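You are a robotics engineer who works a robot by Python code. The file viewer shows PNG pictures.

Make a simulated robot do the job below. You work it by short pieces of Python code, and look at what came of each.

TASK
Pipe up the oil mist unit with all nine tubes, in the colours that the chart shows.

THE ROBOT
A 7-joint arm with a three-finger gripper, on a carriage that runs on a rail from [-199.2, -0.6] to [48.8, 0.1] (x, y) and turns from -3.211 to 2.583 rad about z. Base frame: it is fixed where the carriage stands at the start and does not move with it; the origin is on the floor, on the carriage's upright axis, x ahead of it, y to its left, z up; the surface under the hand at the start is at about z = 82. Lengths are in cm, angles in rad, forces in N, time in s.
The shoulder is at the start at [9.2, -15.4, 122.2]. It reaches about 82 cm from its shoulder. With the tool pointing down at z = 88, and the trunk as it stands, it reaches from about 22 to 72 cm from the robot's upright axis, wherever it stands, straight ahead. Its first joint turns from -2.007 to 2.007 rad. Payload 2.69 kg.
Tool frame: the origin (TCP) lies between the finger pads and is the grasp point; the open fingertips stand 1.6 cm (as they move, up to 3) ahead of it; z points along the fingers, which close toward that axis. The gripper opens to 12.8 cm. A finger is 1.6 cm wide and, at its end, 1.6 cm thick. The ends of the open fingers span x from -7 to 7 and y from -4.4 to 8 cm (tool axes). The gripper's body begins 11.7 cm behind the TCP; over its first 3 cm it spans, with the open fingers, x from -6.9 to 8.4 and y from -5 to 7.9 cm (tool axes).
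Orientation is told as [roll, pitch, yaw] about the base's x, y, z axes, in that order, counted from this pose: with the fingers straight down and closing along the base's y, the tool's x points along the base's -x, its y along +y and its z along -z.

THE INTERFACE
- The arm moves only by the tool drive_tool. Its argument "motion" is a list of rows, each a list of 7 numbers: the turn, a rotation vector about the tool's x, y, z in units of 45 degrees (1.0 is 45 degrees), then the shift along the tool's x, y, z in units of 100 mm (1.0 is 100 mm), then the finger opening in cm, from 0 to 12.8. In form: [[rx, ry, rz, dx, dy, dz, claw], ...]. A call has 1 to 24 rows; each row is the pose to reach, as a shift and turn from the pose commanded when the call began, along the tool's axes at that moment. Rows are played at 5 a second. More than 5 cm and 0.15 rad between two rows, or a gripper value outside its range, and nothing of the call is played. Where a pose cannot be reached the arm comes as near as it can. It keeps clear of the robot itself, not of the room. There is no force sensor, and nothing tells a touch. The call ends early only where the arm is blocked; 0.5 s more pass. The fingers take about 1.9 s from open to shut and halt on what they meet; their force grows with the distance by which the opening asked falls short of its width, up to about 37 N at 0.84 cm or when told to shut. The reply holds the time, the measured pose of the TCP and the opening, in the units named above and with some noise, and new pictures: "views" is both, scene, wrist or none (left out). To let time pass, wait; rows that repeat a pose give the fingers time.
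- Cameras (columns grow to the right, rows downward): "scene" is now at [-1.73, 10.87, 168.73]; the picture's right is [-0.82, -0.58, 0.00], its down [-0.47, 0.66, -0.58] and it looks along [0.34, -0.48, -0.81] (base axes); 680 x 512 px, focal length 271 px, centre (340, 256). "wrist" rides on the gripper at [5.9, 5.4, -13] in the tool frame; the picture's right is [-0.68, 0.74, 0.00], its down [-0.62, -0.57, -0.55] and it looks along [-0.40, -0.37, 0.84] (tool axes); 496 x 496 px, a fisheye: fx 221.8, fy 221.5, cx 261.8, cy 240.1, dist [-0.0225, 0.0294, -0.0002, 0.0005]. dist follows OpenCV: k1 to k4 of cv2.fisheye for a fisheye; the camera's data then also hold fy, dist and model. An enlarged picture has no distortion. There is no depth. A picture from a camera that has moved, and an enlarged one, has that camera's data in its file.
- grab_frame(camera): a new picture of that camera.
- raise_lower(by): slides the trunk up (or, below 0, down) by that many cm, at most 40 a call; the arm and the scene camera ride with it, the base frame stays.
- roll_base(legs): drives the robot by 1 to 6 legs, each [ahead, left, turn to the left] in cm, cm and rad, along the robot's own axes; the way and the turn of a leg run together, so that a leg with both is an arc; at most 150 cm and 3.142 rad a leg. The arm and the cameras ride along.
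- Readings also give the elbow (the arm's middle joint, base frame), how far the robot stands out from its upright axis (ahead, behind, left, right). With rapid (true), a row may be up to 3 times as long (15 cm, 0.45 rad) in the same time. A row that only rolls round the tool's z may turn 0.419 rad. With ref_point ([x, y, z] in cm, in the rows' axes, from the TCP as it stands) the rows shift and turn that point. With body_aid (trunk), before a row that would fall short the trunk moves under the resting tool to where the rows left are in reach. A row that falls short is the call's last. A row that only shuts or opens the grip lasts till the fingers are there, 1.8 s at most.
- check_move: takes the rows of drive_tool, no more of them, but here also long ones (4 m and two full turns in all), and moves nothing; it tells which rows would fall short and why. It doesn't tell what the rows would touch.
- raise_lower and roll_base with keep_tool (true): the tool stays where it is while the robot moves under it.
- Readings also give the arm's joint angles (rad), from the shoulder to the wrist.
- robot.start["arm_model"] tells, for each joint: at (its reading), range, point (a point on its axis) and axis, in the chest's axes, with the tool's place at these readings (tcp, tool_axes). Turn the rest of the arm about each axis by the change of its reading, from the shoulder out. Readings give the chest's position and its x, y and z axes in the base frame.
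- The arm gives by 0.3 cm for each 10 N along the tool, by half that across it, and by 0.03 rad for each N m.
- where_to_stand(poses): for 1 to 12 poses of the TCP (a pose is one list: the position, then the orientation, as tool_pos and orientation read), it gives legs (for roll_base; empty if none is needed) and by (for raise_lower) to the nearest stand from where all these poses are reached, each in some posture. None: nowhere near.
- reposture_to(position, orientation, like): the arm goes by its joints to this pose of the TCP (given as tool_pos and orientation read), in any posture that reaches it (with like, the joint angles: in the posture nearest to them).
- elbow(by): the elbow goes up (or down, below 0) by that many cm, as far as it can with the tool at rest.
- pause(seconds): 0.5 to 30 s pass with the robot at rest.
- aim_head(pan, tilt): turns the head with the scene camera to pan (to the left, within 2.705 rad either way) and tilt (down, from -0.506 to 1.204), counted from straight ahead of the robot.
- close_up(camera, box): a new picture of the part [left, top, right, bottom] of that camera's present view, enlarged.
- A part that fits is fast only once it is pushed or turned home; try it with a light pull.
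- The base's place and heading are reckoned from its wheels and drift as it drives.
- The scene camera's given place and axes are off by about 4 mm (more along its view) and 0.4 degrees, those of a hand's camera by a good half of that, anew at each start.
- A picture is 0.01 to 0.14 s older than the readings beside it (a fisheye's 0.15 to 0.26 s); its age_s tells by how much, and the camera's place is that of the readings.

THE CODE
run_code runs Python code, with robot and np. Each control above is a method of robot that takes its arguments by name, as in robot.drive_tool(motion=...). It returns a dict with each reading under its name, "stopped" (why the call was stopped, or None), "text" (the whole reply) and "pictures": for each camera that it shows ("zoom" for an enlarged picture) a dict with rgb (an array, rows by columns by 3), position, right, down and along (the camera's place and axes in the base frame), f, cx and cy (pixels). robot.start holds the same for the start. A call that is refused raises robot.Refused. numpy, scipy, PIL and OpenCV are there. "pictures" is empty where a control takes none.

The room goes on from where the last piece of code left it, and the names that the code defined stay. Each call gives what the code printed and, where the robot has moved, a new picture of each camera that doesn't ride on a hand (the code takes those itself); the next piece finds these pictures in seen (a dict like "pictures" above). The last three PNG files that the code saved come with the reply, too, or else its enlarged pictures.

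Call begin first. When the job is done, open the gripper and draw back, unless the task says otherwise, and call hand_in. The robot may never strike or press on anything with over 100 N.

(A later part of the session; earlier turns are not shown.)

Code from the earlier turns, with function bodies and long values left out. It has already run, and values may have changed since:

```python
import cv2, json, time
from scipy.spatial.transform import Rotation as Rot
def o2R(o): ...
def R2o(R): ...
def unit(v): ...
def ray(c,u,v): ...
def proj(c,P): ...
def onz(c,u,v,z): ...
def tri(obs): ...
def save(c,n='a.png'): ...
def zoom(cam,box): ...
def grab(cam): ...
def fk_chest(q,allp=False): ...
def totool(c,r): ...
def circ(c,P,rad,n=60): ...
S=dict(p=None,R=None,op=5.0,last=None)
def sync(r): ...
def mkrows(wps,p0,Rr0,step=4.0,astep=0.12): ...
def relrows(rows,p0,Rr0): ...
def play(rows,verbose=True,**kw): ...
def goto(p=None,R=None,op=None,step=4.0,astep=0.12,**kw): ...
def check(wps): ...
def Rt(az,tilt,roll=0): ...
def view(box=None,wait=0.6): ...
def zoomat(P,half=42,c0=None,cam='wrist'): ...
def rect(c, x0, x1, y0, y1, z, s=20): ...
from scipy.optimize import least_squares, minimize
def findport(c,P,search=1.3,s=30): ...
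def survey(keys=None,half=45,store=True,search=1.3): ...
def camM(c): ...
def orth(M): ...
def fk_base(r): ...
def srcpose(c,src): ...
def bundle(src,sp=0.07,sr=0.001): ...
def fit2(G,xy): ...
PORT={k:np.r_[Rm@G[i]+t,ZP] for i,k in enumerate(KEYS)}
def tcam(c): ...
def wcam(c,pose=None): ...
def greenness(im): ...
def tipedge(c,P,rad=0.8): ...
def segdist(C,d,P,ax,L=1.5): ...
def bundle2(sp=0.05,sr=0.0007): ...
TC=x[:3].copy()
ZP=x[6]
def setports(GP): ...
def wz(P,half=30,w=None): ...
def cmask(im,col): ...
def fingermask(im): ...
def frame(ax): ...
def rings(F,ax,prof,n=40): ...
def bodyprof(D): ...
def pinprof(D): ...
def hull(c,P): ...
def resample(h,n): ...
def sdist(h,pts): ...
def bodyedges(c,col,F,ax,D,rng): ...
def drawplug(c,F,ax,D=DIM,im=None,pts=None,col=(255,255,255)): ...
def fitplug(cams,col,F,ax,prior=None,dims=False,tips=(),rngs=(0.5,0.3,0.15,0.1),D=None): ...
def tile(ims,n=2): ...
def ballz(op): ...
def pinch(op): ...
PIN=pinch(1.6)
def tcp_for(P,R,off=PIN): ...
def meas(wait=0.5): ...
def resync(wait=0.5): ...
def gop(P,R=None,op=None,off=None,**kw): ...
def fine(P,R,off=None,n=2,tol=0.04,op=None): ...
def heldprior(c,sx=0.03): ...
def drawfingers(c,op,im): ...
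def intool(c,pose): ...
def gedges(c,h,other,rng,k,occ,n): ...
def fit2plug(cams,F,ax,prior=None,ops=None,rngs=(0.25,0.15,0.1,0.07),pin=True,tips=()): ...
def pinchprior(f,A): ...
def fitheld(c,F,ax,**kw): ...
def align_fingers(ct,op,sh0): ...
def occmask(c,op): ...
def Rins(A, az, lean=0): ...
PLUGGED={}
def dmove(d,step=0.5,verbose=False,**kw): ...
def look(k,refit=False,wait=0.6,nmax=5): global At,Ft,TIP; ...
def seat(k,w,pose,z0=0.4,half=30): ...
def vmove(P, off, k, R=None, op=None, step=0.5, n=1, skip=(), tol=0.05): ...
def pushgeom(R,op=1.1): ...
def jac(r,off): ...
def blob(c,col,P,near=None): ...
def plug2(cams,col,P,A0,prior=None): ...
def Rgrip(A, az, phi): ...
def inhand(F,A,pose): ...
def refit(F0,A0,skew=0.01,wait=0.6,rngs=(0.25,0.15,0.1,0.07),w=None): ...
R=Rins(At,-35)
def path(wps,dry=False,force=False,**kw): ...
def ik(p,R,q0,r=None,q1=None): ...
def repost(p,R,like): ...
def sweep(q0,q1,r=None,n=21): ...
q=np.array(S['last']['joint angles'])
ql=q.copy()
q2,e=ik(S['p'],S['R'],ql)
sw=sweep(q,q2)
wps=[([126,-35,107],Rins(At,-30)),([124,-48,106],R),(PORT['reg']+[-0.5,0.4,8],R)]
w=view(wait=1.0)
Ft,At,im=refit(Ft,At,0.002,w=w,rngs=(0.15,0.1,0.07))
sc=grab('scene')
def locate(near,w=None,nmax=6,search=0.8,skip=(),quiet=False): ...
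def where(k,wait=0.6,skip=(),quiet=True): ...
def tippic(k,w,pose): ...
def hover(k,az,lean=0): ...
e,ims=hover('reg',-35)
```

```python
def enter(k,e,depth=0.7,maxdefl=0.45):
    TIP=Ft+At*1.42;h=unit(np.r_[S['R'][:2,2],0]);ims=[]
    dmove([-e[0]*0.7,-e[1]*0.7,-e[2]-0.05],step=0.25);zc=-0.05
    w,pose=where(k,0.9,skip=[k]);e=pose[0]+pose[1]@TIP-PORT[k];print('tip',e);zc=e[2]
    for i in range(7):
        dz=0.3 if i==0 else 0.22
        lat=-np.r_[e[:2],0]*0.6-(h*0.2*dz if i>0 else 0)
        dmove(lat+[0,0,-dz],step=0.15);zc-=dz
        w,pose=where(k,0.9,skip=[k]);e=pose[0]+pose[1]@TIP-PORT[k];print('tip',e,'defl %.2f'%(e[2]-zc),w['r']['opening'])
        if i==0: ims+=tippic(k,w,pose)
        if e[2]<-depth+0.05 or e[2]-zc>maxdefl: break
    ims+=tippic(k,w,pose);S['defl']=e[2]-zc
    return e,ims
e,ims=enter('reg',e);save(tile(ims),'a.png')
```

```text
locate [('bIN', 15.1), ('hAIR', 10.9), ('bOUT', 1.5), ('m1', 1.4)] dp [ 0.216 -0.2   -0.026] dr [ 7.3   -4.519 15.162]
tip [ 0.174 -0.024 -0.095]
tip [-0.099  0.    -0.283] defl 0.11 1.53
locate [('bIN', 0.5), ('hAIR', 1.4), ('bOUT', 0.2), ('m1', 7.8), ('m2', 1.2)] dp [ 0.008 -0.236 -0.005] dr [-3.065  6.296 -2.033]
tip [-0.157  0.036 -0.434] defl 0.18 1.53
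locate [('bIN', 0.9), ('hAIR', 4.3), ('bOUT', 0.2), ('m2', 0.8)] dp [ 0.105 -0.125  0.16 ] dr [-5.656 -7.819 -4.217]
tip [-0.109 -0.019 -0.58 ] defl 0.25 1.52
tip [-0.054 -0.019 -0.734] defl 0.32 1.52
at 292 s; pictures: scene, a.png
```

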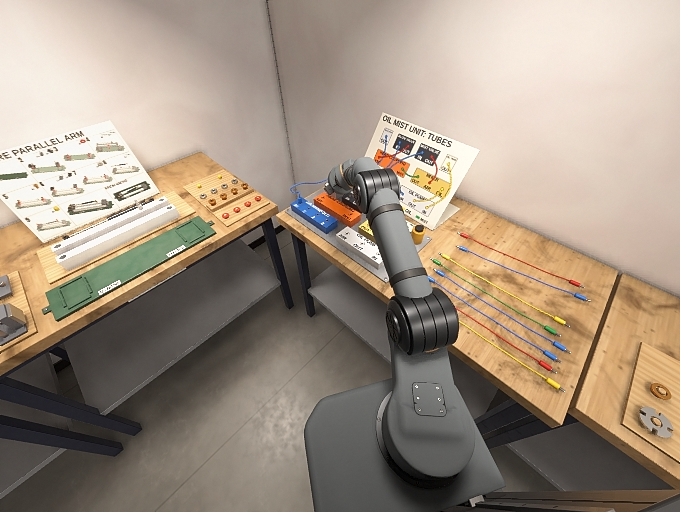

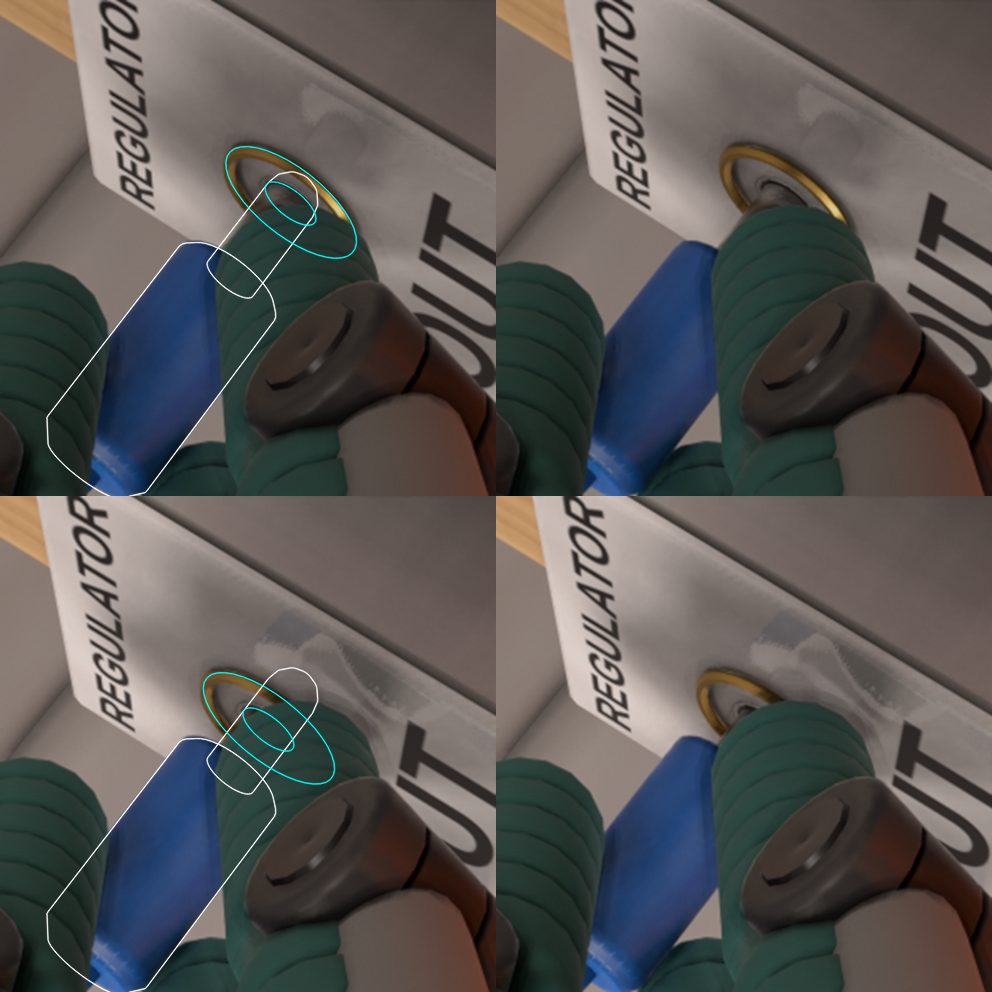

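```python
for i in range(6):
    w=view(wait=0.5);c=wz(PORT['bIN'],22,w);f=findport(c,PORT['bIN'],0.8);print(w['r']['t'],np.array(w['r']['joint angles']),w['r']['chest position'],ray(tcam(c),*f[1])*1000)
```

```text
294.1 [ 0.319 -0.316  1.114  1.007 -0.41   0.143 -1.201] [48.28, 0.22, 106.82] [-71.985  -2.942 997.401]
295.1 [ 0.333 -0.333  1.121  0.997 -0.389  0.147 -1.218] [48.28, 0.14, 106.82] [-72.059  -5.036 997.388]
296.1 [ 0.344 -0.346  1.124  0.977 -0.372  0.171 -1.248] [48.31, 0.11, 106.82] [-71.252  -5.615 997.443]
297.1 [ 0.328 -0.328  1.119  1.    -0.405  0.147 -1.206] [48.28, 0.11, 106.82] [-71.883  -5.46  997.398]
298.1 [ 0.342 -0.344  1.122  0.988 -0.38   0.157 -1.227] [48.31, 0.11, 106.82] [-70.562  -8.279 997.473]
299.1 [ 0.332 -0.333  1.122  0.981 -0.391  0.171 -1.223] [48.3, 0.12, 106.82] [-72.301  -5.475 997.368]
at 300 s; pictures: scene, 679_zoom.png, 682_zoom.png, 685_zoom.png
```

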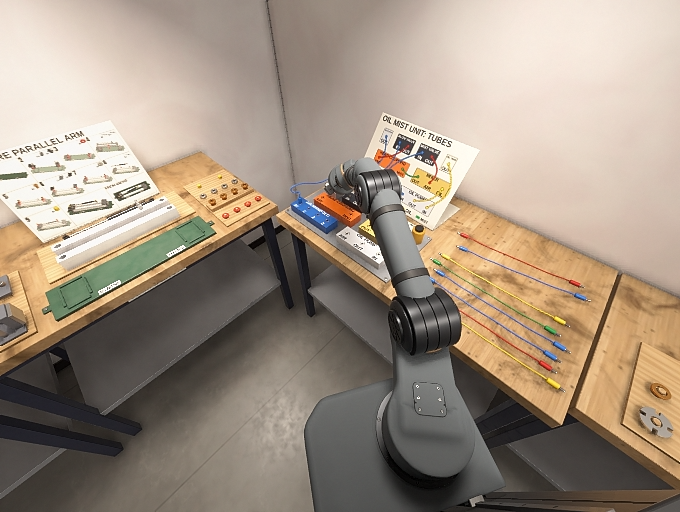

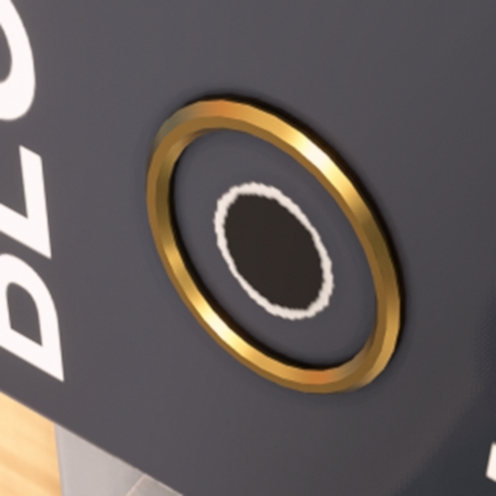

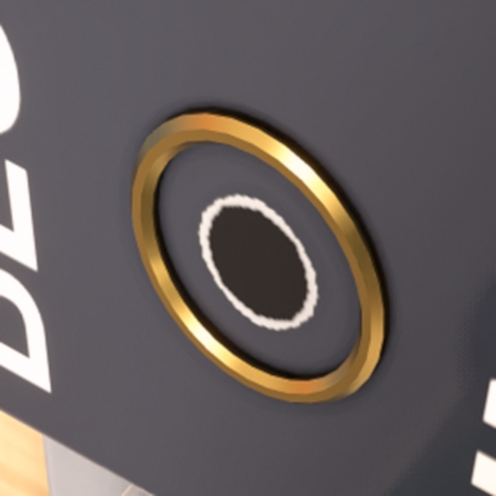

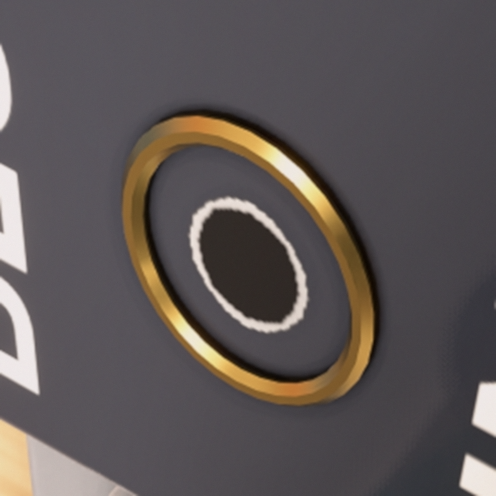

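```python
def release(k):
    h=unit(np.r_[S['R'][:2,2],0]);d=S.get('defl',0.3)
    dmove(np.array([0,0,d])+h*0.2*d,step=0.2)
    goto(op=1.75,verbose=False)
    goto(S['p']+[0,0,0.25],op=2.2,verbose=False)
    goto(S['p']+[0,0,0.55],op=2.8,verbose=False)
    goto(S['p']+[0,0,1.0],op=3.0,verbose=False)
release('reg')
goto(S['p']-S['R'][:,2]*3,step=1)
def jitter(n=4):
    Q=[];
    for i in range(n): r=robot.pause(seconds=0.5);Q.append(r['joint angles']);S['last']=r
    print('q',np.array(Q[-1]),'jit',np.ptp(np.array(Q[1:]),axis=0),r['chest position'])
jitter()
r=robot.raise_lower(by=-5,keep_tool=True);print(r['stopped']);jitter();resync()
w,pose=where('reg',quiet=False,skip=['reg']);F,A,im2,c=seat('reg',w,pose,0.7);save(im2,'a.png')
```

```text
at [121.45 -51.98  93.79] err [-0.188  0.035 -0.004] 0.007 open 2.97 q [ 0.298 -0.288  0.941  1.208 -0.4    0.119 -1.196]
q [ 0.297 -0.288  0.941  1.206 -0.4    0.12  -1.196] jit [0. 0. 0. 0. 0. 0. 0.] [48.25, 0.1, 106.9]
None
q [ 0.377 -0.393  0.881  1.101 -0.297  0.311 -1.386] jit [0. 0. 0. 0. 0. 0. 0.] [48.27, 0.13, 101.77]
locate [('bIN', 0.3), ('hAIR', 0.2), ('bOUT', 0.2), ('m1', 0.3), ('m2', 0.1)] dp [ 0.145 -0.046  0.082] dr [ 1.059 -0.376  0.314]
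seat reg [0.003 0.03  0.693] [-0.016 -0.019 -1.   ] (98, 0.97)
at 314 s; pictures: scene, a.png
```

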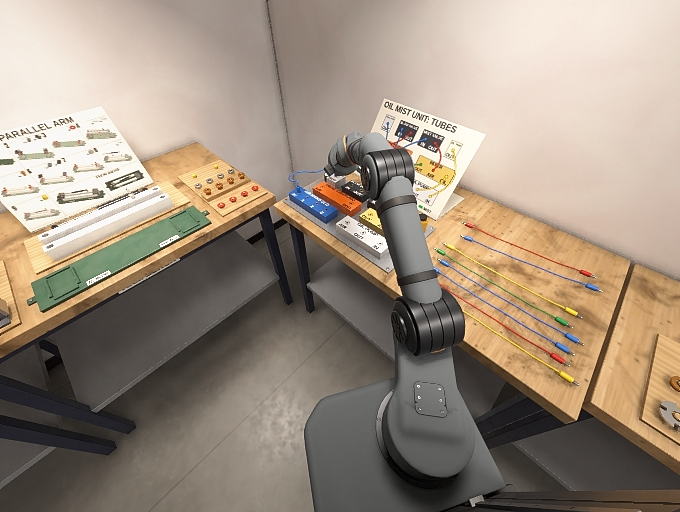

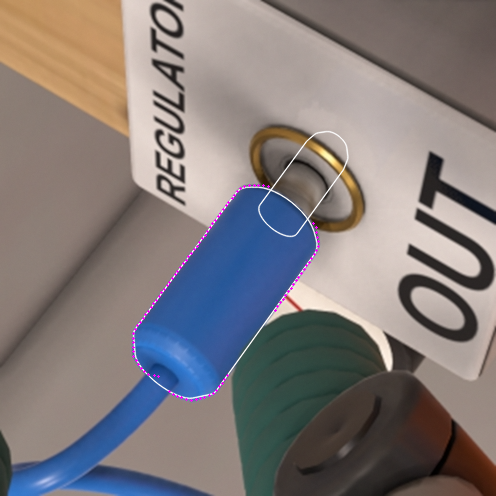

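```python
def preparepush(k,az,tilt,gap=0.7):
    R=Rt(az,tilt,180);h=unit(np.r_[R[:2,2],0]);back=max(0.0,1.53-1.5*(1.2/2+0.8)*np.cos(np.radians(tilt)));sh=-h*back;off=pinch(1.2)
    w,pose=where(k,skip=[k]);S['p'],S['R']=pose
    gop(PORT[k]+sh+[0,0,gap+3.7],R,off=off,step=1.0,astep=0.05,verbose=False)
    w,pose=where(k,skip=[k]);e=pose[0]+pose[1]@off-PORT[k]-sh
    dmove([-e[0],-e[1],0]);goto(op=1.1,verbose=False)
    w,pose=where(k,skip=[k],quiet=False);e=pose[0]+pose[1]@off-PORT[k]-sh;print('pinch',e,w['r']['opening'],np.array(w['r']['joint angles']))
    S['push']=dict(sh=sh,off=off,h=h,e=e,zc=e[2],gap=gap)
    return seat(k,w,pose,gap)
def push(k,maxdefl=1.25,pics=True):
    d=S['push'];sh,off,h,e,zc=d['sh'],d['off'],d['h'],d['e'],d['zc'];home=0
    for i in range(16):
        defl=e[2]-zc;free=(zc>d['gap']+3.3)
        dz=zc-(d['gap']+3.1) if free else (0.25 if defl<0.6 else 0.18)
        lat=-np.r_[e[:2],0]*0.7-(0 if free else h*0.25*dz)
        dmove(lat+[0,0,-dz],step=0.2);zc-=dz
        w,pose=where(k,0.7,skip=[k]);e=pose[0]+pose[1]@off-PORT[k]-sh;print('pinch',e,'defl %.2f'%(e[2]-zc),w['r']['opening'])
        d.update(e=e,zc=zc)
        if e[2]<3.07: home+=1
        if (home and e[2]-zc>0.7) or home>=3 or e[2]-zc>maxdefl: break
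    c=wz(PORT[k]+[0,0,1.3],30,w);return c['rgb']
def unpush(k):
    d=S['push'];defl=d['e'][2]-d['zc'];h=d['h']
    dmove(np.array([0,0,defl])+h*0.25*defl,step=0.3);dmove([0,0,1.2],step=0.6)
    goto(op=3.0,verbose=False);dmove(-h*0.6+[0,0,0.3])
    w,pose=where(k,0.8,skip=[k],quiet=False);return seat(k,w,pose,max(0.03,d['e'][2]-3.0))
F,A,im1,c=preparepush('reg',-35,52)
save(im1,'a.png')
```

```text
locate [('bIN', 0.2), ('hAIR', 0.1), ('bOUT', 0.2), ('m1', 0.1)] dp [ 0.137 -0.115  0.172] dr [-0.774 -0.214 -0.097]
pinch [0.011 0.021 4.37 ] 1.07 [ 0.347 -0.353  1.012  0.941 -0.267  0.328 -1.433]
seat reg [0.003 0.018 0.669] [-0.01  -0.017 -1.   ] (76, 0.97)
at 319 s; pictures: scene, a.png
```

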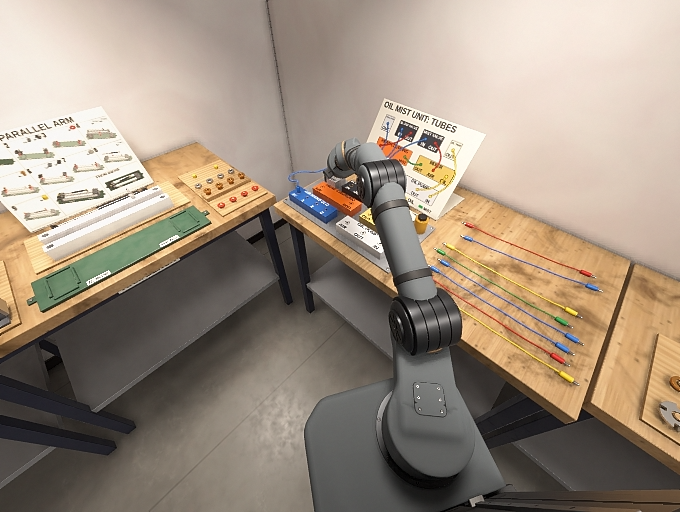

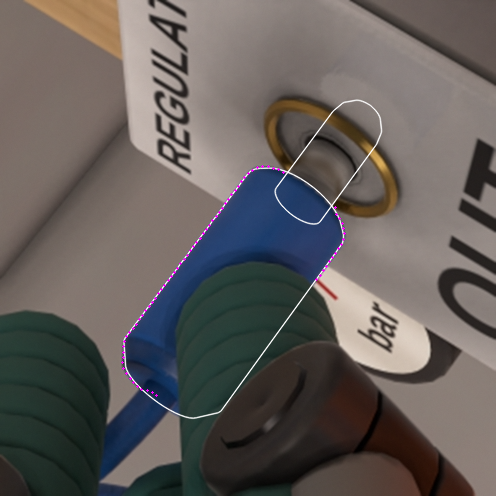

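```python
im=push('reg');save(im,'a.png')
```

```text
pinch [-0.056 -0.056  3.893] defl 0.09 1.07
pinch [-0.018  0.021  3.769] defl 0.22 1.07
pinch [0.02  0.057 3.7  ] defl 0.40 1.15
pinch [-0.001  0.048  3.627] defl 0.58 1.15
pinch [-0.13   0.031  3.487] defl 0.69 1.13
pinch [-0.097  0.086  3.432] defl 0.81 1.13
pinch [-0.062  0.036  3.407] defl 0.97 1.13
!!! STOP None [-0.059  0.108  1.036] 0.023473934106924686
t: 328.3
tool_pos: [123.41, -53.28, 90.54]
orientation: [-0.931, -0.001, 0.961]
opening: 1.2
joint angles: [0.342, -0.344, 1.021, 0.991, -0.302, 0.237, -1.354]
elbow: [85.79, -29.04, 113.83]
joints allow a turn about the tool's z of: [5.061, -1.571]
trunk travel left (down, up): [-63.6, 35.4]
robot x, y, heading: [48.3, 0.01, -0.551]
stands out: [95.4, 235.0, 22.9, 151.1]
chest position: [48.08, 0.19, 101.86]
chest axes: [[0.853, -0.5218, 0.0021], [0.5219, 0.853, -0.0001], [-0.0017, 0.0012, 1.0]]
head pan, tilt: [-0.251, 0.85]
Traceback (most recent call last):
  File "code60", line 17, in push
    dmove(lat+[0,0,-dz],step=0.2);zc-=dz
    ~~~~~^^^^^^^^^^^^^^^^^^^^^^^^
  File "code35", line 2, in dmove
    def dmove(d,step=0.5,verbose=False,**kw): return goto(S['p']+np.array(d,float),step=step,verbose=verbose,**kw)
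                                                     ~~~~^^^^^^^^^^^^^^^^^^^^^^^^^^^^^^^^^^^^^^^^^^^^^^^^^^^^^^^^^
  File "code10", line 32, in goto
    return play(mkrows([(p,R,op)],S['p'],S['R'],step,astep),**kw)
  File "code10", line 27, in play
    print('!!! STOP',r['stopped'],e,ea);print(r['text']);sync(r);raise RuntimeError('move stopped')
                                                                 ^^^^^^^^^^^^^^^^^^^^^^^^^^^^^^^^^^
RuntimeError: move stopped
at 328 s; pictures: scene, 789_zoom.png, 790_zoom.png, 791_zoom.png
```

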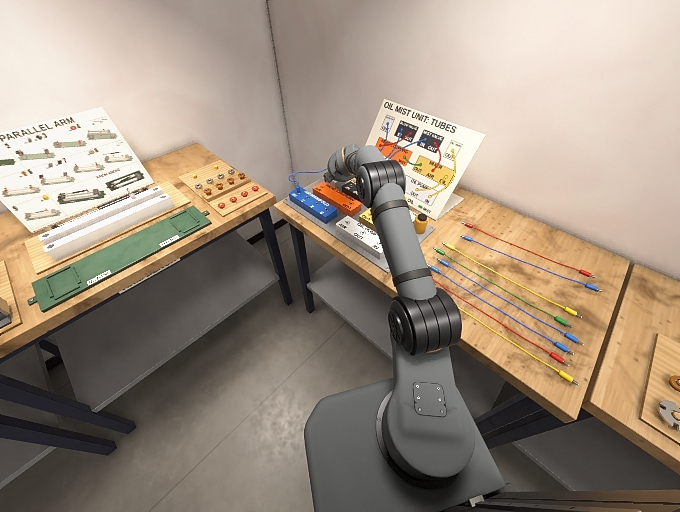

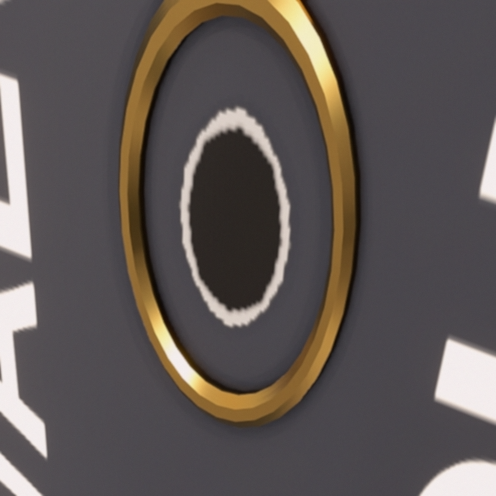

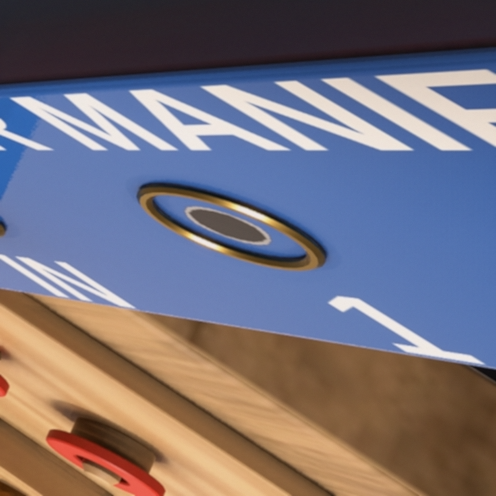

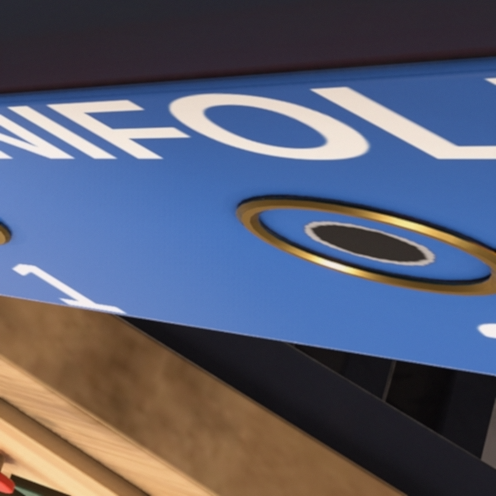

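```python
S['p']=S['p']-np.array([-0.059,0.108,1.036]);S['R']=Rt(-35,52,180);S['push']['zc']-=0.18
GUARD=dict(p=1.0)
def play(rows,verbose=True,**kw):
    i=0
    while i<len(rows):
        n=min(24,len(rows)-i)
        while n>1 and max(np.linalg.norm(Rot.from_matrix(S['R'].T@R).as_rotvec()) for _,R,_ in rows[i:i+n])>2.9: n-=1
        ch=rows[i:i+n];i+=n
        r=robot.drive_tool(motion=relrows(ch,S['p'],S['R']),**kw)
        S['p'],S['R'],S['op']=ch[-1];S['last']=r
        e=np.array(r['tool_pos'])-S['p'];ea=np.linalg.norm(Rot.from_matrix(S['R'].T@o2R(r['orientation'])).as_rotvec())
        if r['stopped'] or 'out of reach' in r['text']:
            print('!!! STOP',r['stopped'],e,ea);print(r['text']);sync(r);raise RuntimeError('move stopped')
        if np.linalg.norm(e)>GUARD['p'] or ea>0.06:
            print('!!! large error',e,ea);print(r['text']);raise RuntimeError('large error (command kept)')
    if verbose: print('at',np.array(r['tool_pos']),'err',e,round(ea,3),'open',r['opening'],'q',np.array(r['joint angles']))
    return r
GUARD['p']=2.0
d=S['push'];w,pose=where('reg',0.7,skip=['reg']);d['e']=pose[0]+pose[1]@d['off']-PORT['reg']-d['sh'];print(d['e'],d['e'][2]-d['zc'])
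im=push('reg',maxdefl=1.45);save(im,'a.png')
```

```text
[-0.05   0.022  3.344] 1.084143259668727
pinch [-0.04   0.008  3.298] defl 1.22 1.2
pinch [-0.057  0.011  3.049] defl 1.15 1.2
at 331 s; pictures: scene, a.png
```

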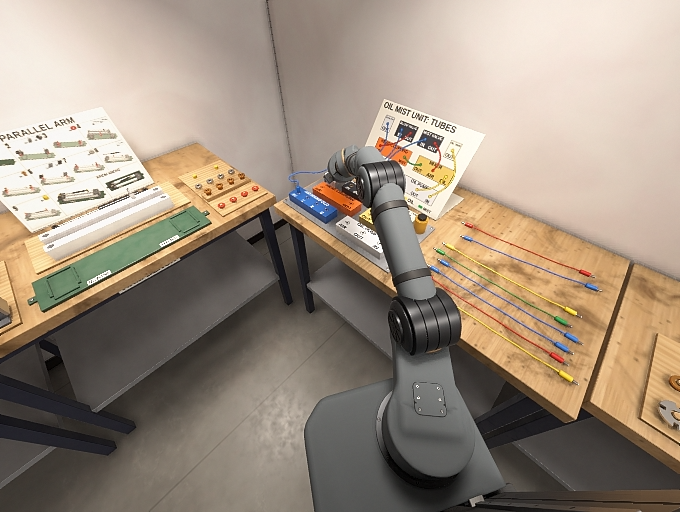

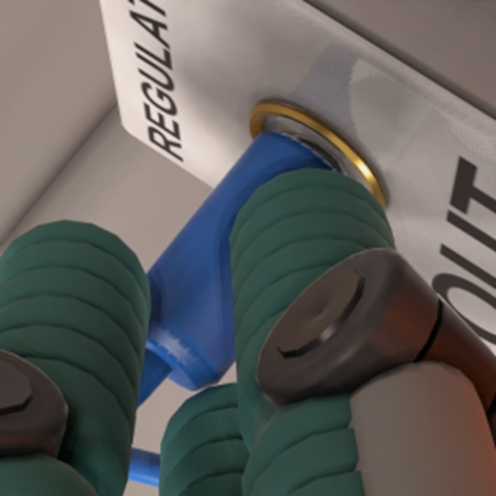

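```python
im=push('reg',maxdefl=1.45)
F,A,im2,c=unpush('reg');save(tile([im,im2,c['rgb']],3),'a.png')
```

```text
pinch [-0.053  0.037  2.929] defl 1.21 1.2
locate [('bIN', 0.1), ('hAIR', 0.2), ('bOUT', 0.0), ('m1', 0.2), ('m2', 0.1)] dp [ 0.106 -0.012  0.128] dr [ 1.248 -0.714 -0.067]
seat reg [-0.009 -0.014  0.027] [-0.003  0.011 -1.   ] (80, 0.89)
at 337 s; pictures: scene, a.png
```

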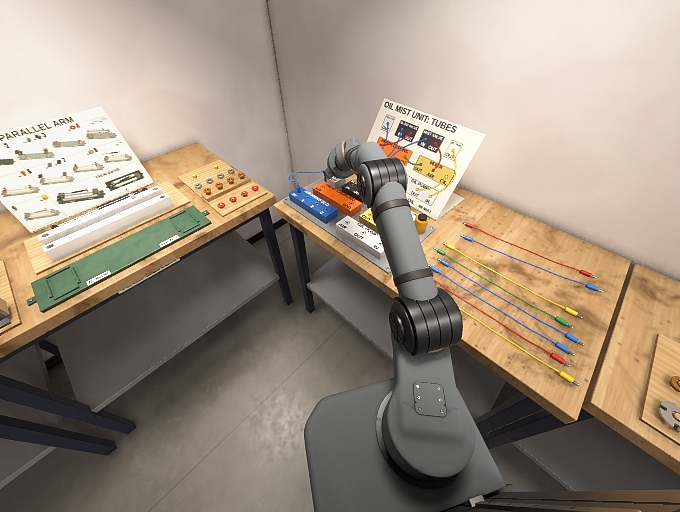

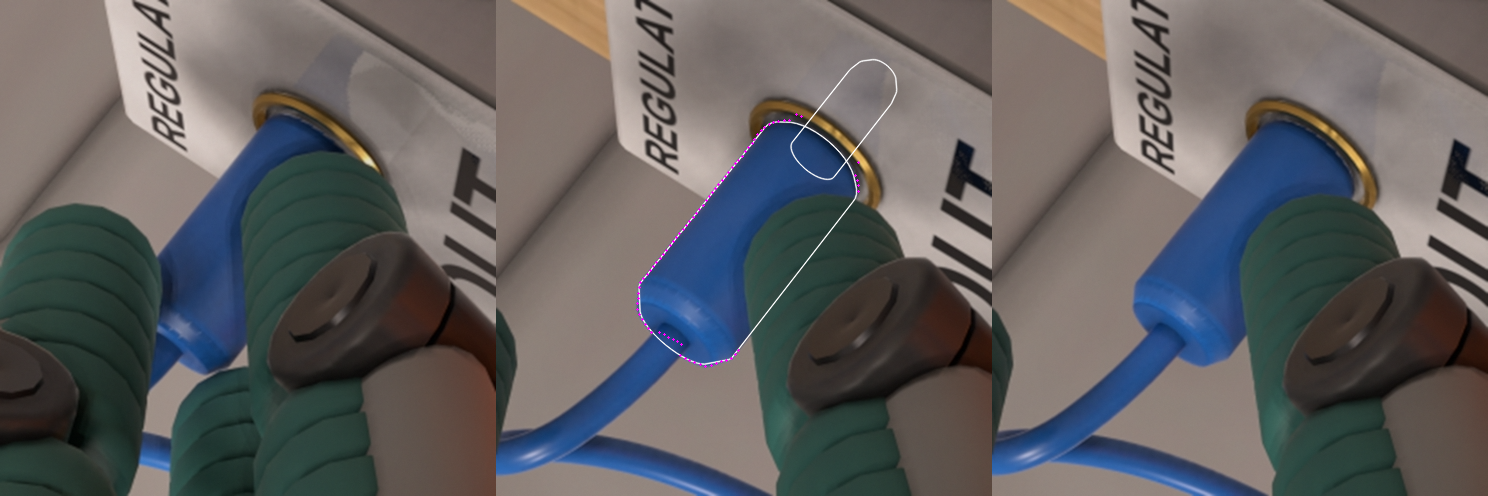

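```python
PLUGGED['reg']='blue';GUARD['p']=1.0
resync()
goto(S['p']-S['R'][:,2]*9,step=2)
r=robot.raise_lower(by=12,keep_tool=True);resync()
r=path([([108,-42,102],Rt(-30,25,180)),([102,-42,103],Rt(-30,10,-130))],step=2.5)
goto(op=9,verbose=False)
w=view(wait=1.0);save(wz([120,-47,88],85,w),'a.png');save(w,'c.png')
```

```text
at [117.32 -49.14  97.2 ] err [-0.069 -0.017  0.168] 0.004 open 2.95 q [ 0.339 -0.353  0.627  1.473 -0.468  0.164 -1.143]
at [101.51 -41.05 105.24] err [-0.013 -0.033  0.073] 0.006 open 2.95 q [ 0.398 -0.37   0.564  1.29  -0.367  1.316 -1.121]
at 348 s; pictures: scene, a.png, c.png
```

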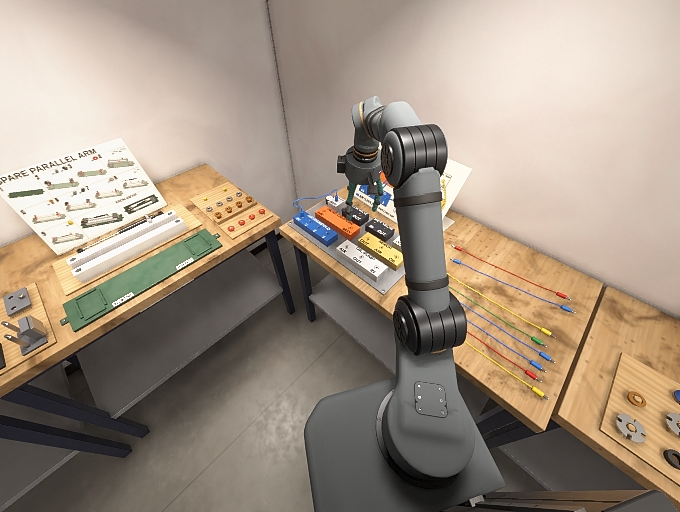

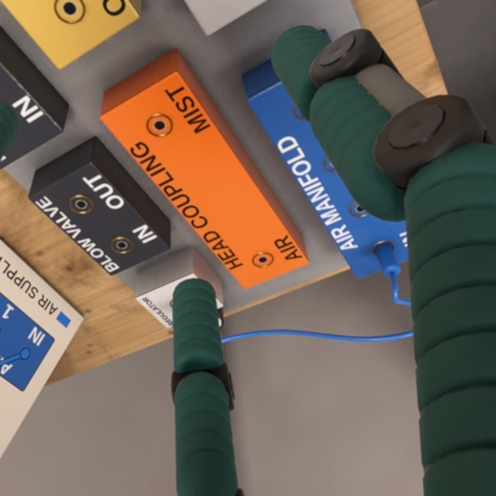

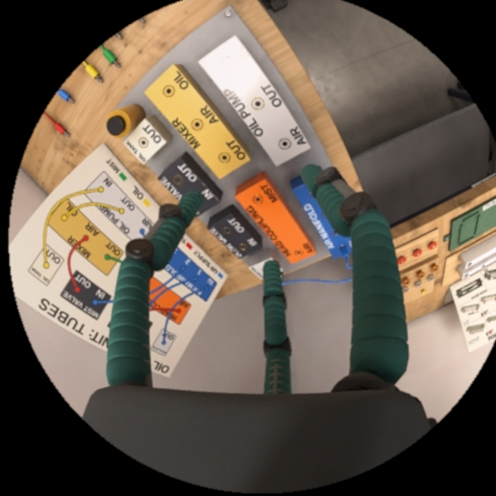

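```python
sc=grab('scene');save(zoomat([124,-45,90],42,sc,'scene'),'a.png')
zz=zoomat([55,-50,83],85,sc,'scene');save(zz,'b.png')
```

```text
at 348 s; pictures: a.png, b.png
```

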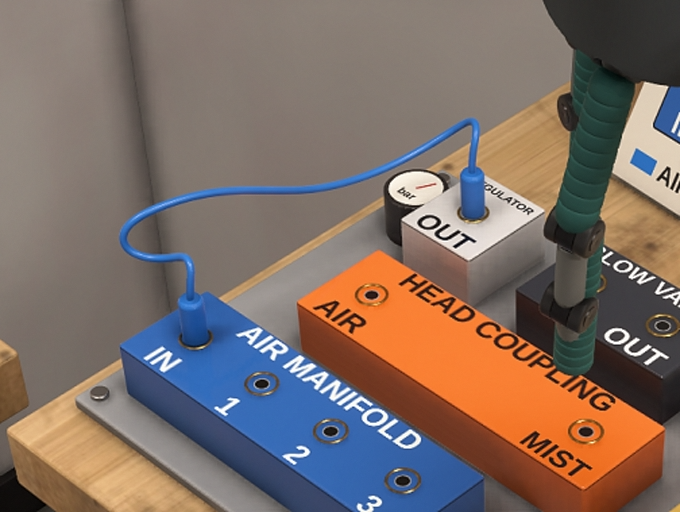

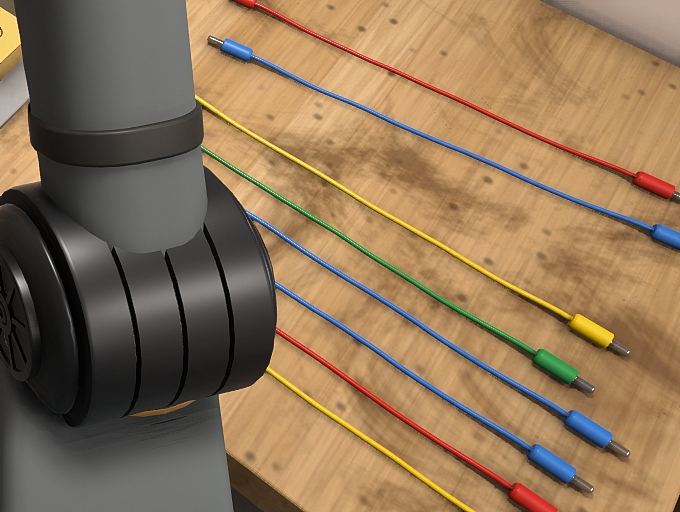

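```python
goto(op=12.5,verbose=False)
ORT=[]
for P,R in [([106,-42,100],Rt(-30,10,-130)),([96,-43,100],Rt(90,0,0)),([112,-44,101],Rt(-30,28,-130)),([102,-41,100],Rt(-30,15,180))]:
    path([(P,R)],step=2.5,verbose=False)
    w=view(wait=1.0);pt,Rtr,p,Rm_=locate(np.array(P)-[0,0,14],w,nmax=9)
    wc=wcam(w,(pt,Rtr));zs_=[]
    for x0 in [88,96,104,112,120,127]:
        for y0 in [-38,-46.5,-55]:
            Q=np.array([x0,y0,ZP]);uv=proj(wc,Q)
            if np.hypot(*(uv-[258,245]))<200 and uv[1]<370:
                dist=np.linalg.norm(Q-wc['position']);zs_.append(wcam(wz(Q,min(70,6.0/dist*222),w),(pt,Rtr)))
    ORT.append((wc,zs_))
def ortho(cs,x0=82,x1=133,y0=-60,y1=-33,s=20):
    xs=np.arange(x1,x0,-1/s);ys=np.arange(y0,y1,1/s);X,Y=np.meshgrid(xs,ys);P=np.c_[X.ravel(),Y.ravel(),np.full(X.size,ZP)]
    best=np.zeros(X.shape,np.float32);out=np.zeros(X.shape+(3,),np.uint8)
    for c in cs:
        uv=proj(c,P).astype(np.float32);U=uv[:,0].reshape(X.shape);V=uv[:,1].reshape(X.shape)
        d=P-c['position'];n=np.linalg.norm(d,axis=1);q=(c['f']/n*(-d[:,2]/n)*((d@c['along'])>1)).reshape(X.shape)
        m=fingermask(cv2.GaussianBlur(c['rgb'],(0,0),1.5)).astype(np.uint8);m=cv2.morphologyEx(m,cv2.MORPH_OPEN,np.ones((7,7),np.uint8))
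        if m.sum()>50:
            pts=cv2.findNonZero(m);N,lab=cv2.connectedComponents(cv2.dilate(m,np.ones((71,71),np.uint8)))
            for i in range(1,N):
                pp=cv2.findNonZero(((lab==i)&(m>0)).astype(np.uint8))
                if pp is not None: cv2.fillConvexPoly(m,cv2.convexHull(pp),1)
            m=cv2.dilate(m,np.ones((61,61),np.uint8))
        ok=cv2.remap((1-m).astype(np.uint8),U,V,cv2.INTER_NEAREST,borderValue=0)*((U>3)&(U<492)&(V>3)&(V<492));q=q*ok
        im=cv2.remap(c['rgb'],U,V,cv2.INTER_CUBIC);sel=q>best;out[sel]=im[sel];best[sel]=q[sel]
    return out
O=ortho([c for w_,zs_ in ORT for c in zs_]);save(O,'a.png');print(O.shape)
```

```text
locate [('pAIR', 0.2), ('hMIST', 0.1), ('xOUT', 0.5), ('m3', 0.1), ('xAIR', 0.2), ('m2', 0.1), ('bOUT', 0.1), ('vOUT', 0.1), ('bIN', 0.1)] dp [-0.056  0.01   0.066] dr [ 0.062 -0.106  0.529]
locate [('xAIR', 0.1), ('pOUT', 0.1), ('xOUT', 0.0), ('pAIR', 0.0), ('xOIL', 0.2), ('vOUT', 0.1), ('hMIST', 0.1), ('vIN', 0.1), ('m3', 0.1)] dp [-0.055 -0.048  0.092] dr [-1.157 -0.842  0.322]
locate [('hMIST', 0.3), ('m3', 0.2), ('m2', 0.2), ('pAIR', 0.1), ('bOUT', 0.1), ('xOUT', 0.0), ('bIN', 0.1), ('hAIR', 0.2), ('vIN', 0.3)] dp [-0.061  0.06  -0.055] dr [1.636 1.651 0.706]
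locate [('pAIR', 0.2), ('xOUT', 0.1), ('pOUT', 0.0), ('hMIST', 0.1), ('xAIR', 0.2), ('m3', 0.1), ('vIN', 0.1), ('vOUT', 0.2), ('xOIL', 0.1)] dp [-0.046 -0.062  0.053] dr [-0.809  0.073  0.774]
(540, 1020, 3)
at 359 s; pictures: scene, a.png
```

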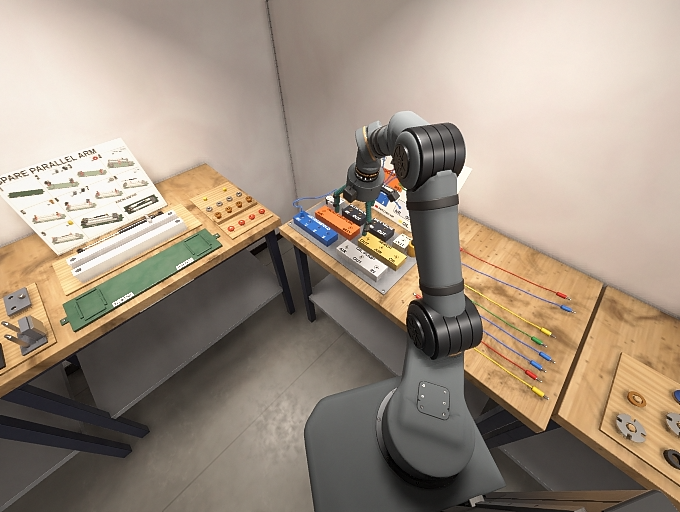

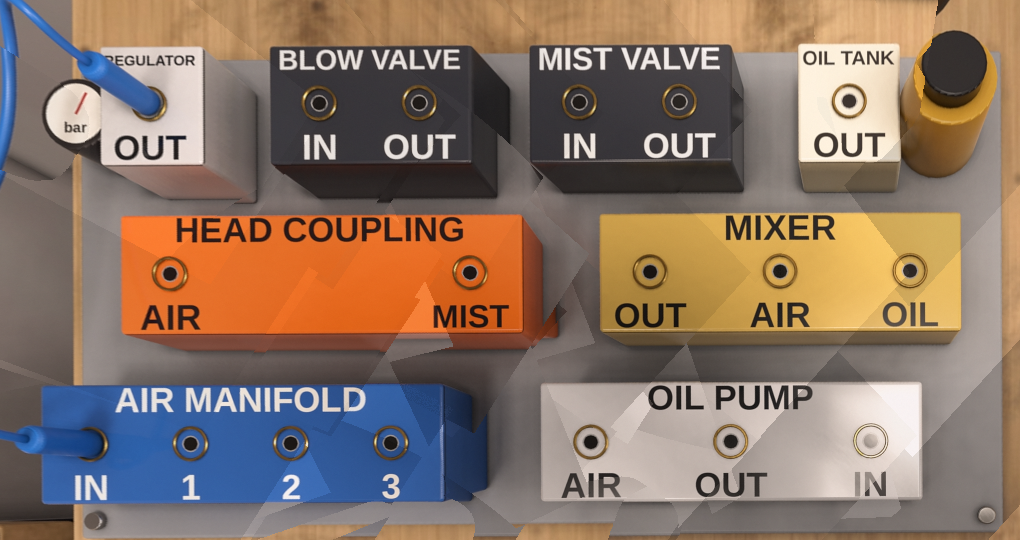

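```python
LMpx=dict(rO=(150,148,38),BLOW=(322,61,44),VALb=(416,61,44),bI=(320,148,24),bO=(419,148,38),MISTv=(576,59,40),VALv=(672,59,48),vI=(579,146,24),vO=(679,146,38),TANK=(848,58,44),tO=(849,146,38),HEAD=(221,231,46),COUP=(320,230,46),LING=(420,230,46),hA=(170,318,34),hM=(470,316,40),MIXER=(779,228,56),xO=(650,316,38),xA=(780,315,34),xL=(910,314,32),AIRm=(146,401,34),MANI=(230,400,44),FOLD=(322,399,46),mI=(90,488,24),n1=(191,488,16),n2=(291,487,16),n3=(391,487,16),OILp=(677,398,32),PUMP=(765,398,48),pA=(591,486,34),pO=(731,485,38),pI=(870,484,24))
def gray(im): return im.astype(np.float32).mean(2)
LM={k:(np.array([133-u/20,-60+v/20,ZP]),gray(O[v-13:v+14,u-hw:u+hw+1]),hw) for k,(u,v,hw) in LMpx.items()}
def rect2(c,P,nx,ny,s=20):
    X,Y=np.meshgrid(P[0]-np.arange(-nx,nx+1)/s,P[1]+np.arange(-ny,ny+1)/s);Q=np.c_[X.ravel(),Y.ravel(),np.full(X.size,P[2])];uv=proj(c,Q).astype(np.float32)
    return cv2.remap(cv2.GaussianBlur(c['rgb'],(0,0),1.0),uv[:,0].reshape(X.shape),uv[:,1].reshape(X.shape),cv2.INTER_LINEAR)
def findlm(c,k,m=18):
    P,T,hw=LM[k];im=gray(rect2(c,P,hw+m,13+m));R=cv2.matchTemplate(im,T,cv2.TM_CCOEFF_NORMED);j,i=np.unravel_index(np.argmax(R),R.shape)
    if R[j,i]<0.86 or min(i,j)==0 or max(i,j)==2*m: return None
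    di=0.5*(R[j,i-1]-R[j,i+1])/(R[j,i-1]-2*R[j,i]+R[j,i+1]);dj=0.5*(R[j-1,i]-R[j+1,i])/(R[j-1,i]-2*R[j,i]+R[j+1,i])
    X=P+[-(i+di-m)/20,(j+dj-m)/20,0];return X,proj(c,X),1-R[j,i]
def locate(near,w=None,nmax=6,search=0.8,skip=(),quiet=False,ports=True,maxtry=14):
    w=view() if w is None else w;wc=wcam(w);p,R=wc['pose'];obs=[];tries=0
    cand=[(k,PORT[k],0) for k in PORT if ports and k not in skip and k not in PLUGGED]+[(k,v[0],1) for k,v in LM.items()]
    for k,P,kind in sorted(cand,key=lambda c:np.linalg.norm(c[1]-near)+3*c[2]):
        uv=proj(wc,P);d=P-wc['position'];D=np.linalg.norm(d)
        if np.hypot(*(uv-[258,245]))>(236 if kind==0 else 222) or uv[1]>380 or uv[1]<10 or -d[2]/D<0.2: continue
        if kind==0: c=wz(P,22,w);f=findport(c,P,search);ok=f is not None and f[2]<0.1
        else: c=wz(P,min(90,max(22,(LM[k][2]/20+1.0)/D*222)),w);f=findlm(c,k);ok=f is not None
        tries+=1
        if ok: obs.append((k,P,ray(tcam(c),*f[1]),0.0005 if kind==0 else 0.001))
        if len(obs)>=nmax or tries>=maxtry: break
    def res(x):
        Rr=Rot.from_rotvec(x[3:]).as_matrix()@R;C=p+x[:3]+Rr@TC
        return np.r_[np.concatenate([(unit(P-C)-Rr@d)/sg for k,P,d,sg in obs]) if obs else [],x[:3]/0.3,x[3:]/0.003]
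    o=least_squares(res,np.zeros(6),loss='soft_l1');x=o.x
    e=np.linalg.norm(o.fun[:-6].reshape(-1,3),axis=1);S['nobs']=len(obs)
    if not quiet or len(obs)<3 or e.max()>3: print('locate',[(k[0],round(float(ei),1)) for k,ei in zip(obs,e)],'dp',x[:3],'dr',x[3:]*1000)
    return p+x[:3],Rot.from_rotvec(x[3:]).as_matrix()@R,p,R
path([(PORT['hMIST']+[0,0,9],Rt(-35,45,180))],step=2.5)
w=view(wait=1.0)
a=locate(PORT['hMIST'],w);b=locate(PORT['hMIST'],w,ports=False,nmax=10)
```

```text
at [107.66 -45.18  96.27] err [-0.074 -0.043 -0.163] 0.007 open 12.47 q [-0.29   0.602  0.653  1.95  -0.585 -0.33  -1.025]
locate [('hMIST', 0.3), ('LING', 0.7), ('bOUT', 0.3), ('xOUT', 0.1), ('m3', 0.0), ('bO', 0.4)] dp [ 0.069 -0.034 -0.049] dr [ 0.543 -0.031  1.933]
locate [('LING', 0.3), ('bO', 0.1), ('COUP', 0.1), ('vI', 0.4), ('xO', 0.2), ('bI', 0.5), ('FOLD', 0.1), ('VALb', 0.4), ('n3', 0.2), ('MISTv', 0.0)] dp [ 0.058 -0.026 -0.023] dr [0.757 0.337 2.023]
at 362 s; pictures: scene, 996_zoom.png, 997_zoom.png, 998_zoom.png
```

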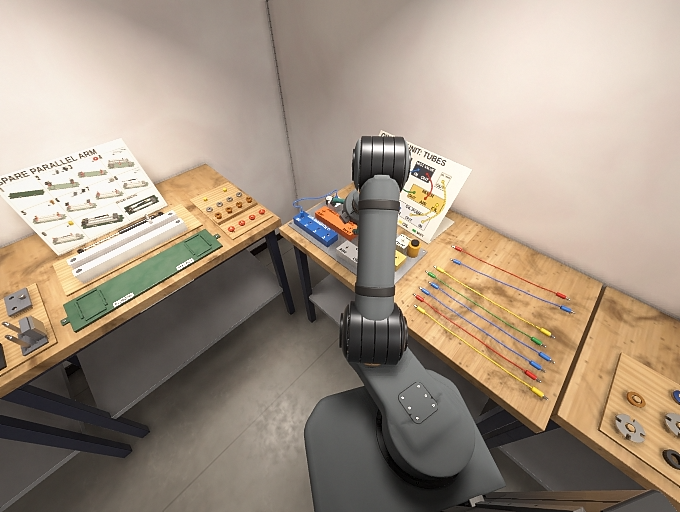

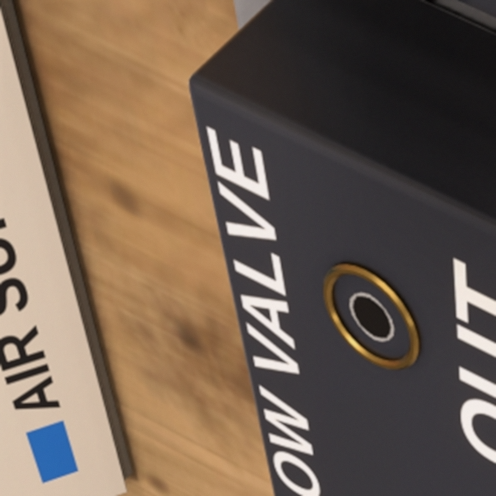

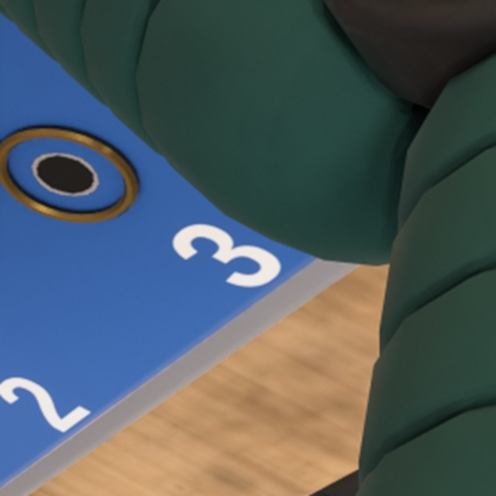

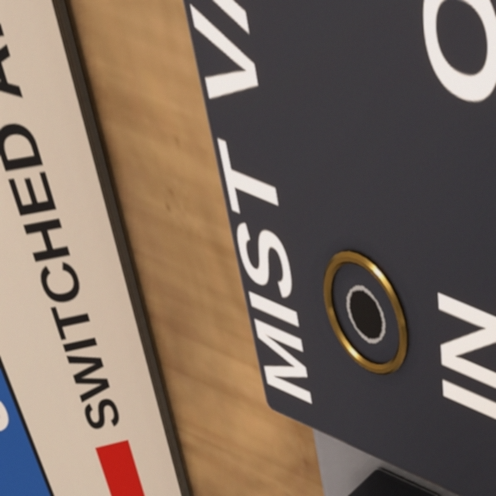

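```python
def trunk(z,keep=True):
    r=robot.raise_lower(by=float(z-S['last']['chest position'][2]),keep_tool=keep);S['last']=r
    if r['stopped'] or 'short' in r['text']: print(r['text'])
    resync(0.6)
goto(op=3.0,verbose=False)
path([([98,-40,106],Rt(-30,15,180))],step=3,verbose=False)
trunk(125)
path([([90,-40,108],Rt(90,0,0)),([82,-40,104],Rt(0,0,0)),([76,-40.2,96],Rt(0,25,0))],step=3)
w=view(wait=0.8);c1=wz([72.7,-40.2,82.9],24,w)
path([([71,-40.2,90],Rt(0,45,0))],step=2)
w=view(wait=0.8);c2=wz([72.7,-40.2,82.9],24,w)
F,A,ims=plug2([c1,c2],'red',np.array([72.7,-40.2,82.9]),[1,0,0],prior=lambda f,a:[a[2]/0.005]);save(tile(ims),'a.png')
```

```text
at [ 75.61 -40.11  98.62] err [-0.147  0.09   0.205] 0.004 open 2.95 q [ 1.634 -1.288  0.679  2.157  1.401  0.386 -0.867]
at [ 69.82 -40.24  92.27] err [-0.126 -0.04   0.084] 0.001 open 2.95 q [ 1.918 -1.206  1.016  2.169  1.676  0.934 -1.876]
Traceback (most recent call last):
  File "code68", line 13, in <module>
    F,A,ims=plug2([c1,c2],'red',np.array([72.7,-40.2,82.9]),[1,0,0],prior=lambda f,a:[a[2]/0.005]);save(tile(ims),'a.png')
            ~~~~~^^^^^^^^^^^^^^^^^^^^^^^^^^^^^^^^^^^^^^^^^^^^^^^^^^^^^^^^^^^^^^^^^^^^^^^^^^^^^^^^^
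  File "code48", line 9, in plug2
    C,e=tri([(c,*blob(c,col,P)) for c in cams]);A0=unit(A0)
                 ~~~~^^^^^^^^^
  File "code48", line 7, in blob
    return cen[min(cand,key=lambda i:np.linalg.norm(cen[i]-u))]
               ~~~^^^^^^^^^^^^^^^^^^^^^^^^^^^^^^^^^^^^^^^^^^^^
ValueError: min() iterable argument is empty
at 379 s; pictures: scene, 1010_zoom.png, 1015_zoom.png
```

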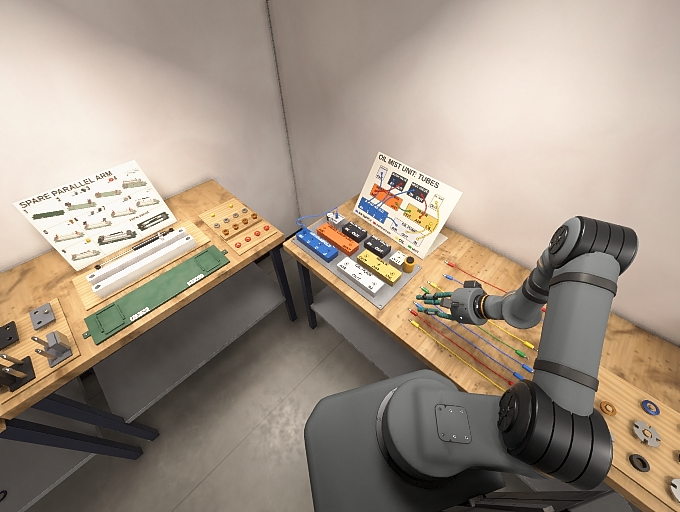

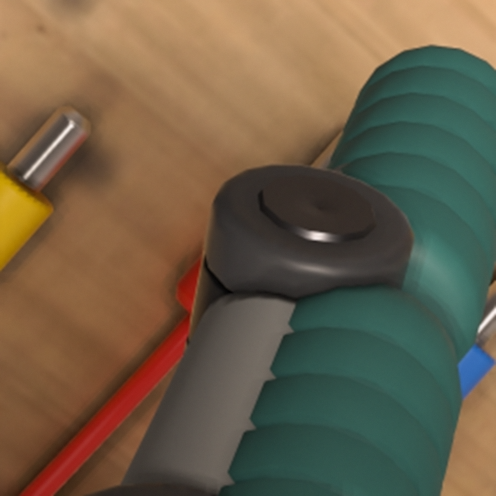

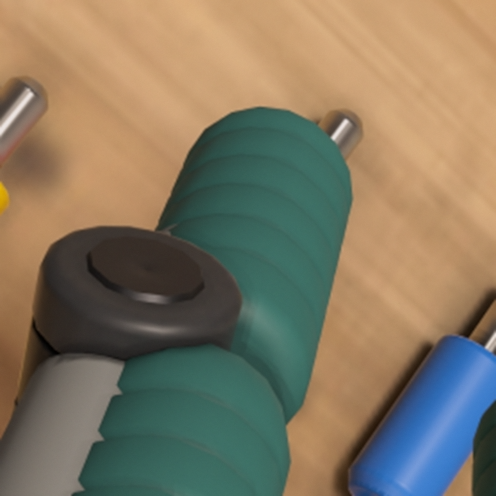

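```python
def fit1(c,col,F,A,op,sz=0.05,sp=0.5,rngs=(0.3,0.2,0.1,0.07),sa=0.1):
    F0,A0=F.copy(),A.copy()
    F,A,E,q=fit2plug([c],F0,A0,ops=[op],prior=lambda f,a:np.r_[(f-F0)/[sp,sp,sz],(a-A0)/[sa,sa,0.004]],rngs=rngs)
    print('fit',F,A,'d',F-F0,q);return F,A,drawplug(c,F,A,pts=E[0])
def approach(col,F,A,theta=45,s=2.0,useblob=True):
    F=np.array(F,float);A=unit(A);az=np.degrees(np.arctan2(A[1],A[0]));R=Rt(az,theta,0);ims=[]
    S['op']=3.6;path([(F-A*s-R[:,2]*4.5+[0,0,0.5],R)],step=2,verbose=False)
    w=view(wait=0.8);c=wz(F-A*0.8,26,w)
    if useblob:
        C=onz(c,*blob(c,col,F-A*1.3),F[2]-A[2]*1.3);F=C+A*1.3
    F,A,im=fit1(c,col,F,A,3.6,sz=0.01);ims.append(im)
    az=np.degrees(np.arctan2(A[1],A[0]));R=Rt(az,theta,0);S['p'],S['R']=c['pose']
    gop(F-A*s+[0,0,2.0],R,op=2.6,step=1.5,verbose=False);fine(F-A*s+[0,0,2.0],R,n=1,tol=0.08)
    gop(F-A*s+[0,0,0.55],R,step=0.6,verbose=False)
    w=view(wait=0.6);c=wz(F-A*0.8,28,w);F,A,im=fit1(c,col,F,A,2.6,sz=0.04,sp=0.1,sa=0.01);ims.append(im)
    inhand(F,A,c['pose']);S['c']=c
    return F,A,ims
F,A,ims=approach('red',[73.98,-40.2,82.9],[1,0.005,0]);save(tile(ims),'a.png')
```

```text
fit [ 73.697 -40.164  82.898] [ 1.     0.002 -0.002] d [-0.033 -0.015 -0.002] (157, 1.0)
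fine err [ 0.1   -0.02   0.108] 0.0086
fit [ 73.757 -40.181  82.851] [ 1.    -0.005 -0.001] d [ 0.06  -0.017 -0.047] (127, 0.99)
  s 2.06  lateral -0.07  outward 0.54  phi 44.8  skew -0.004
at 385 s; pictures: scene, a.png
```

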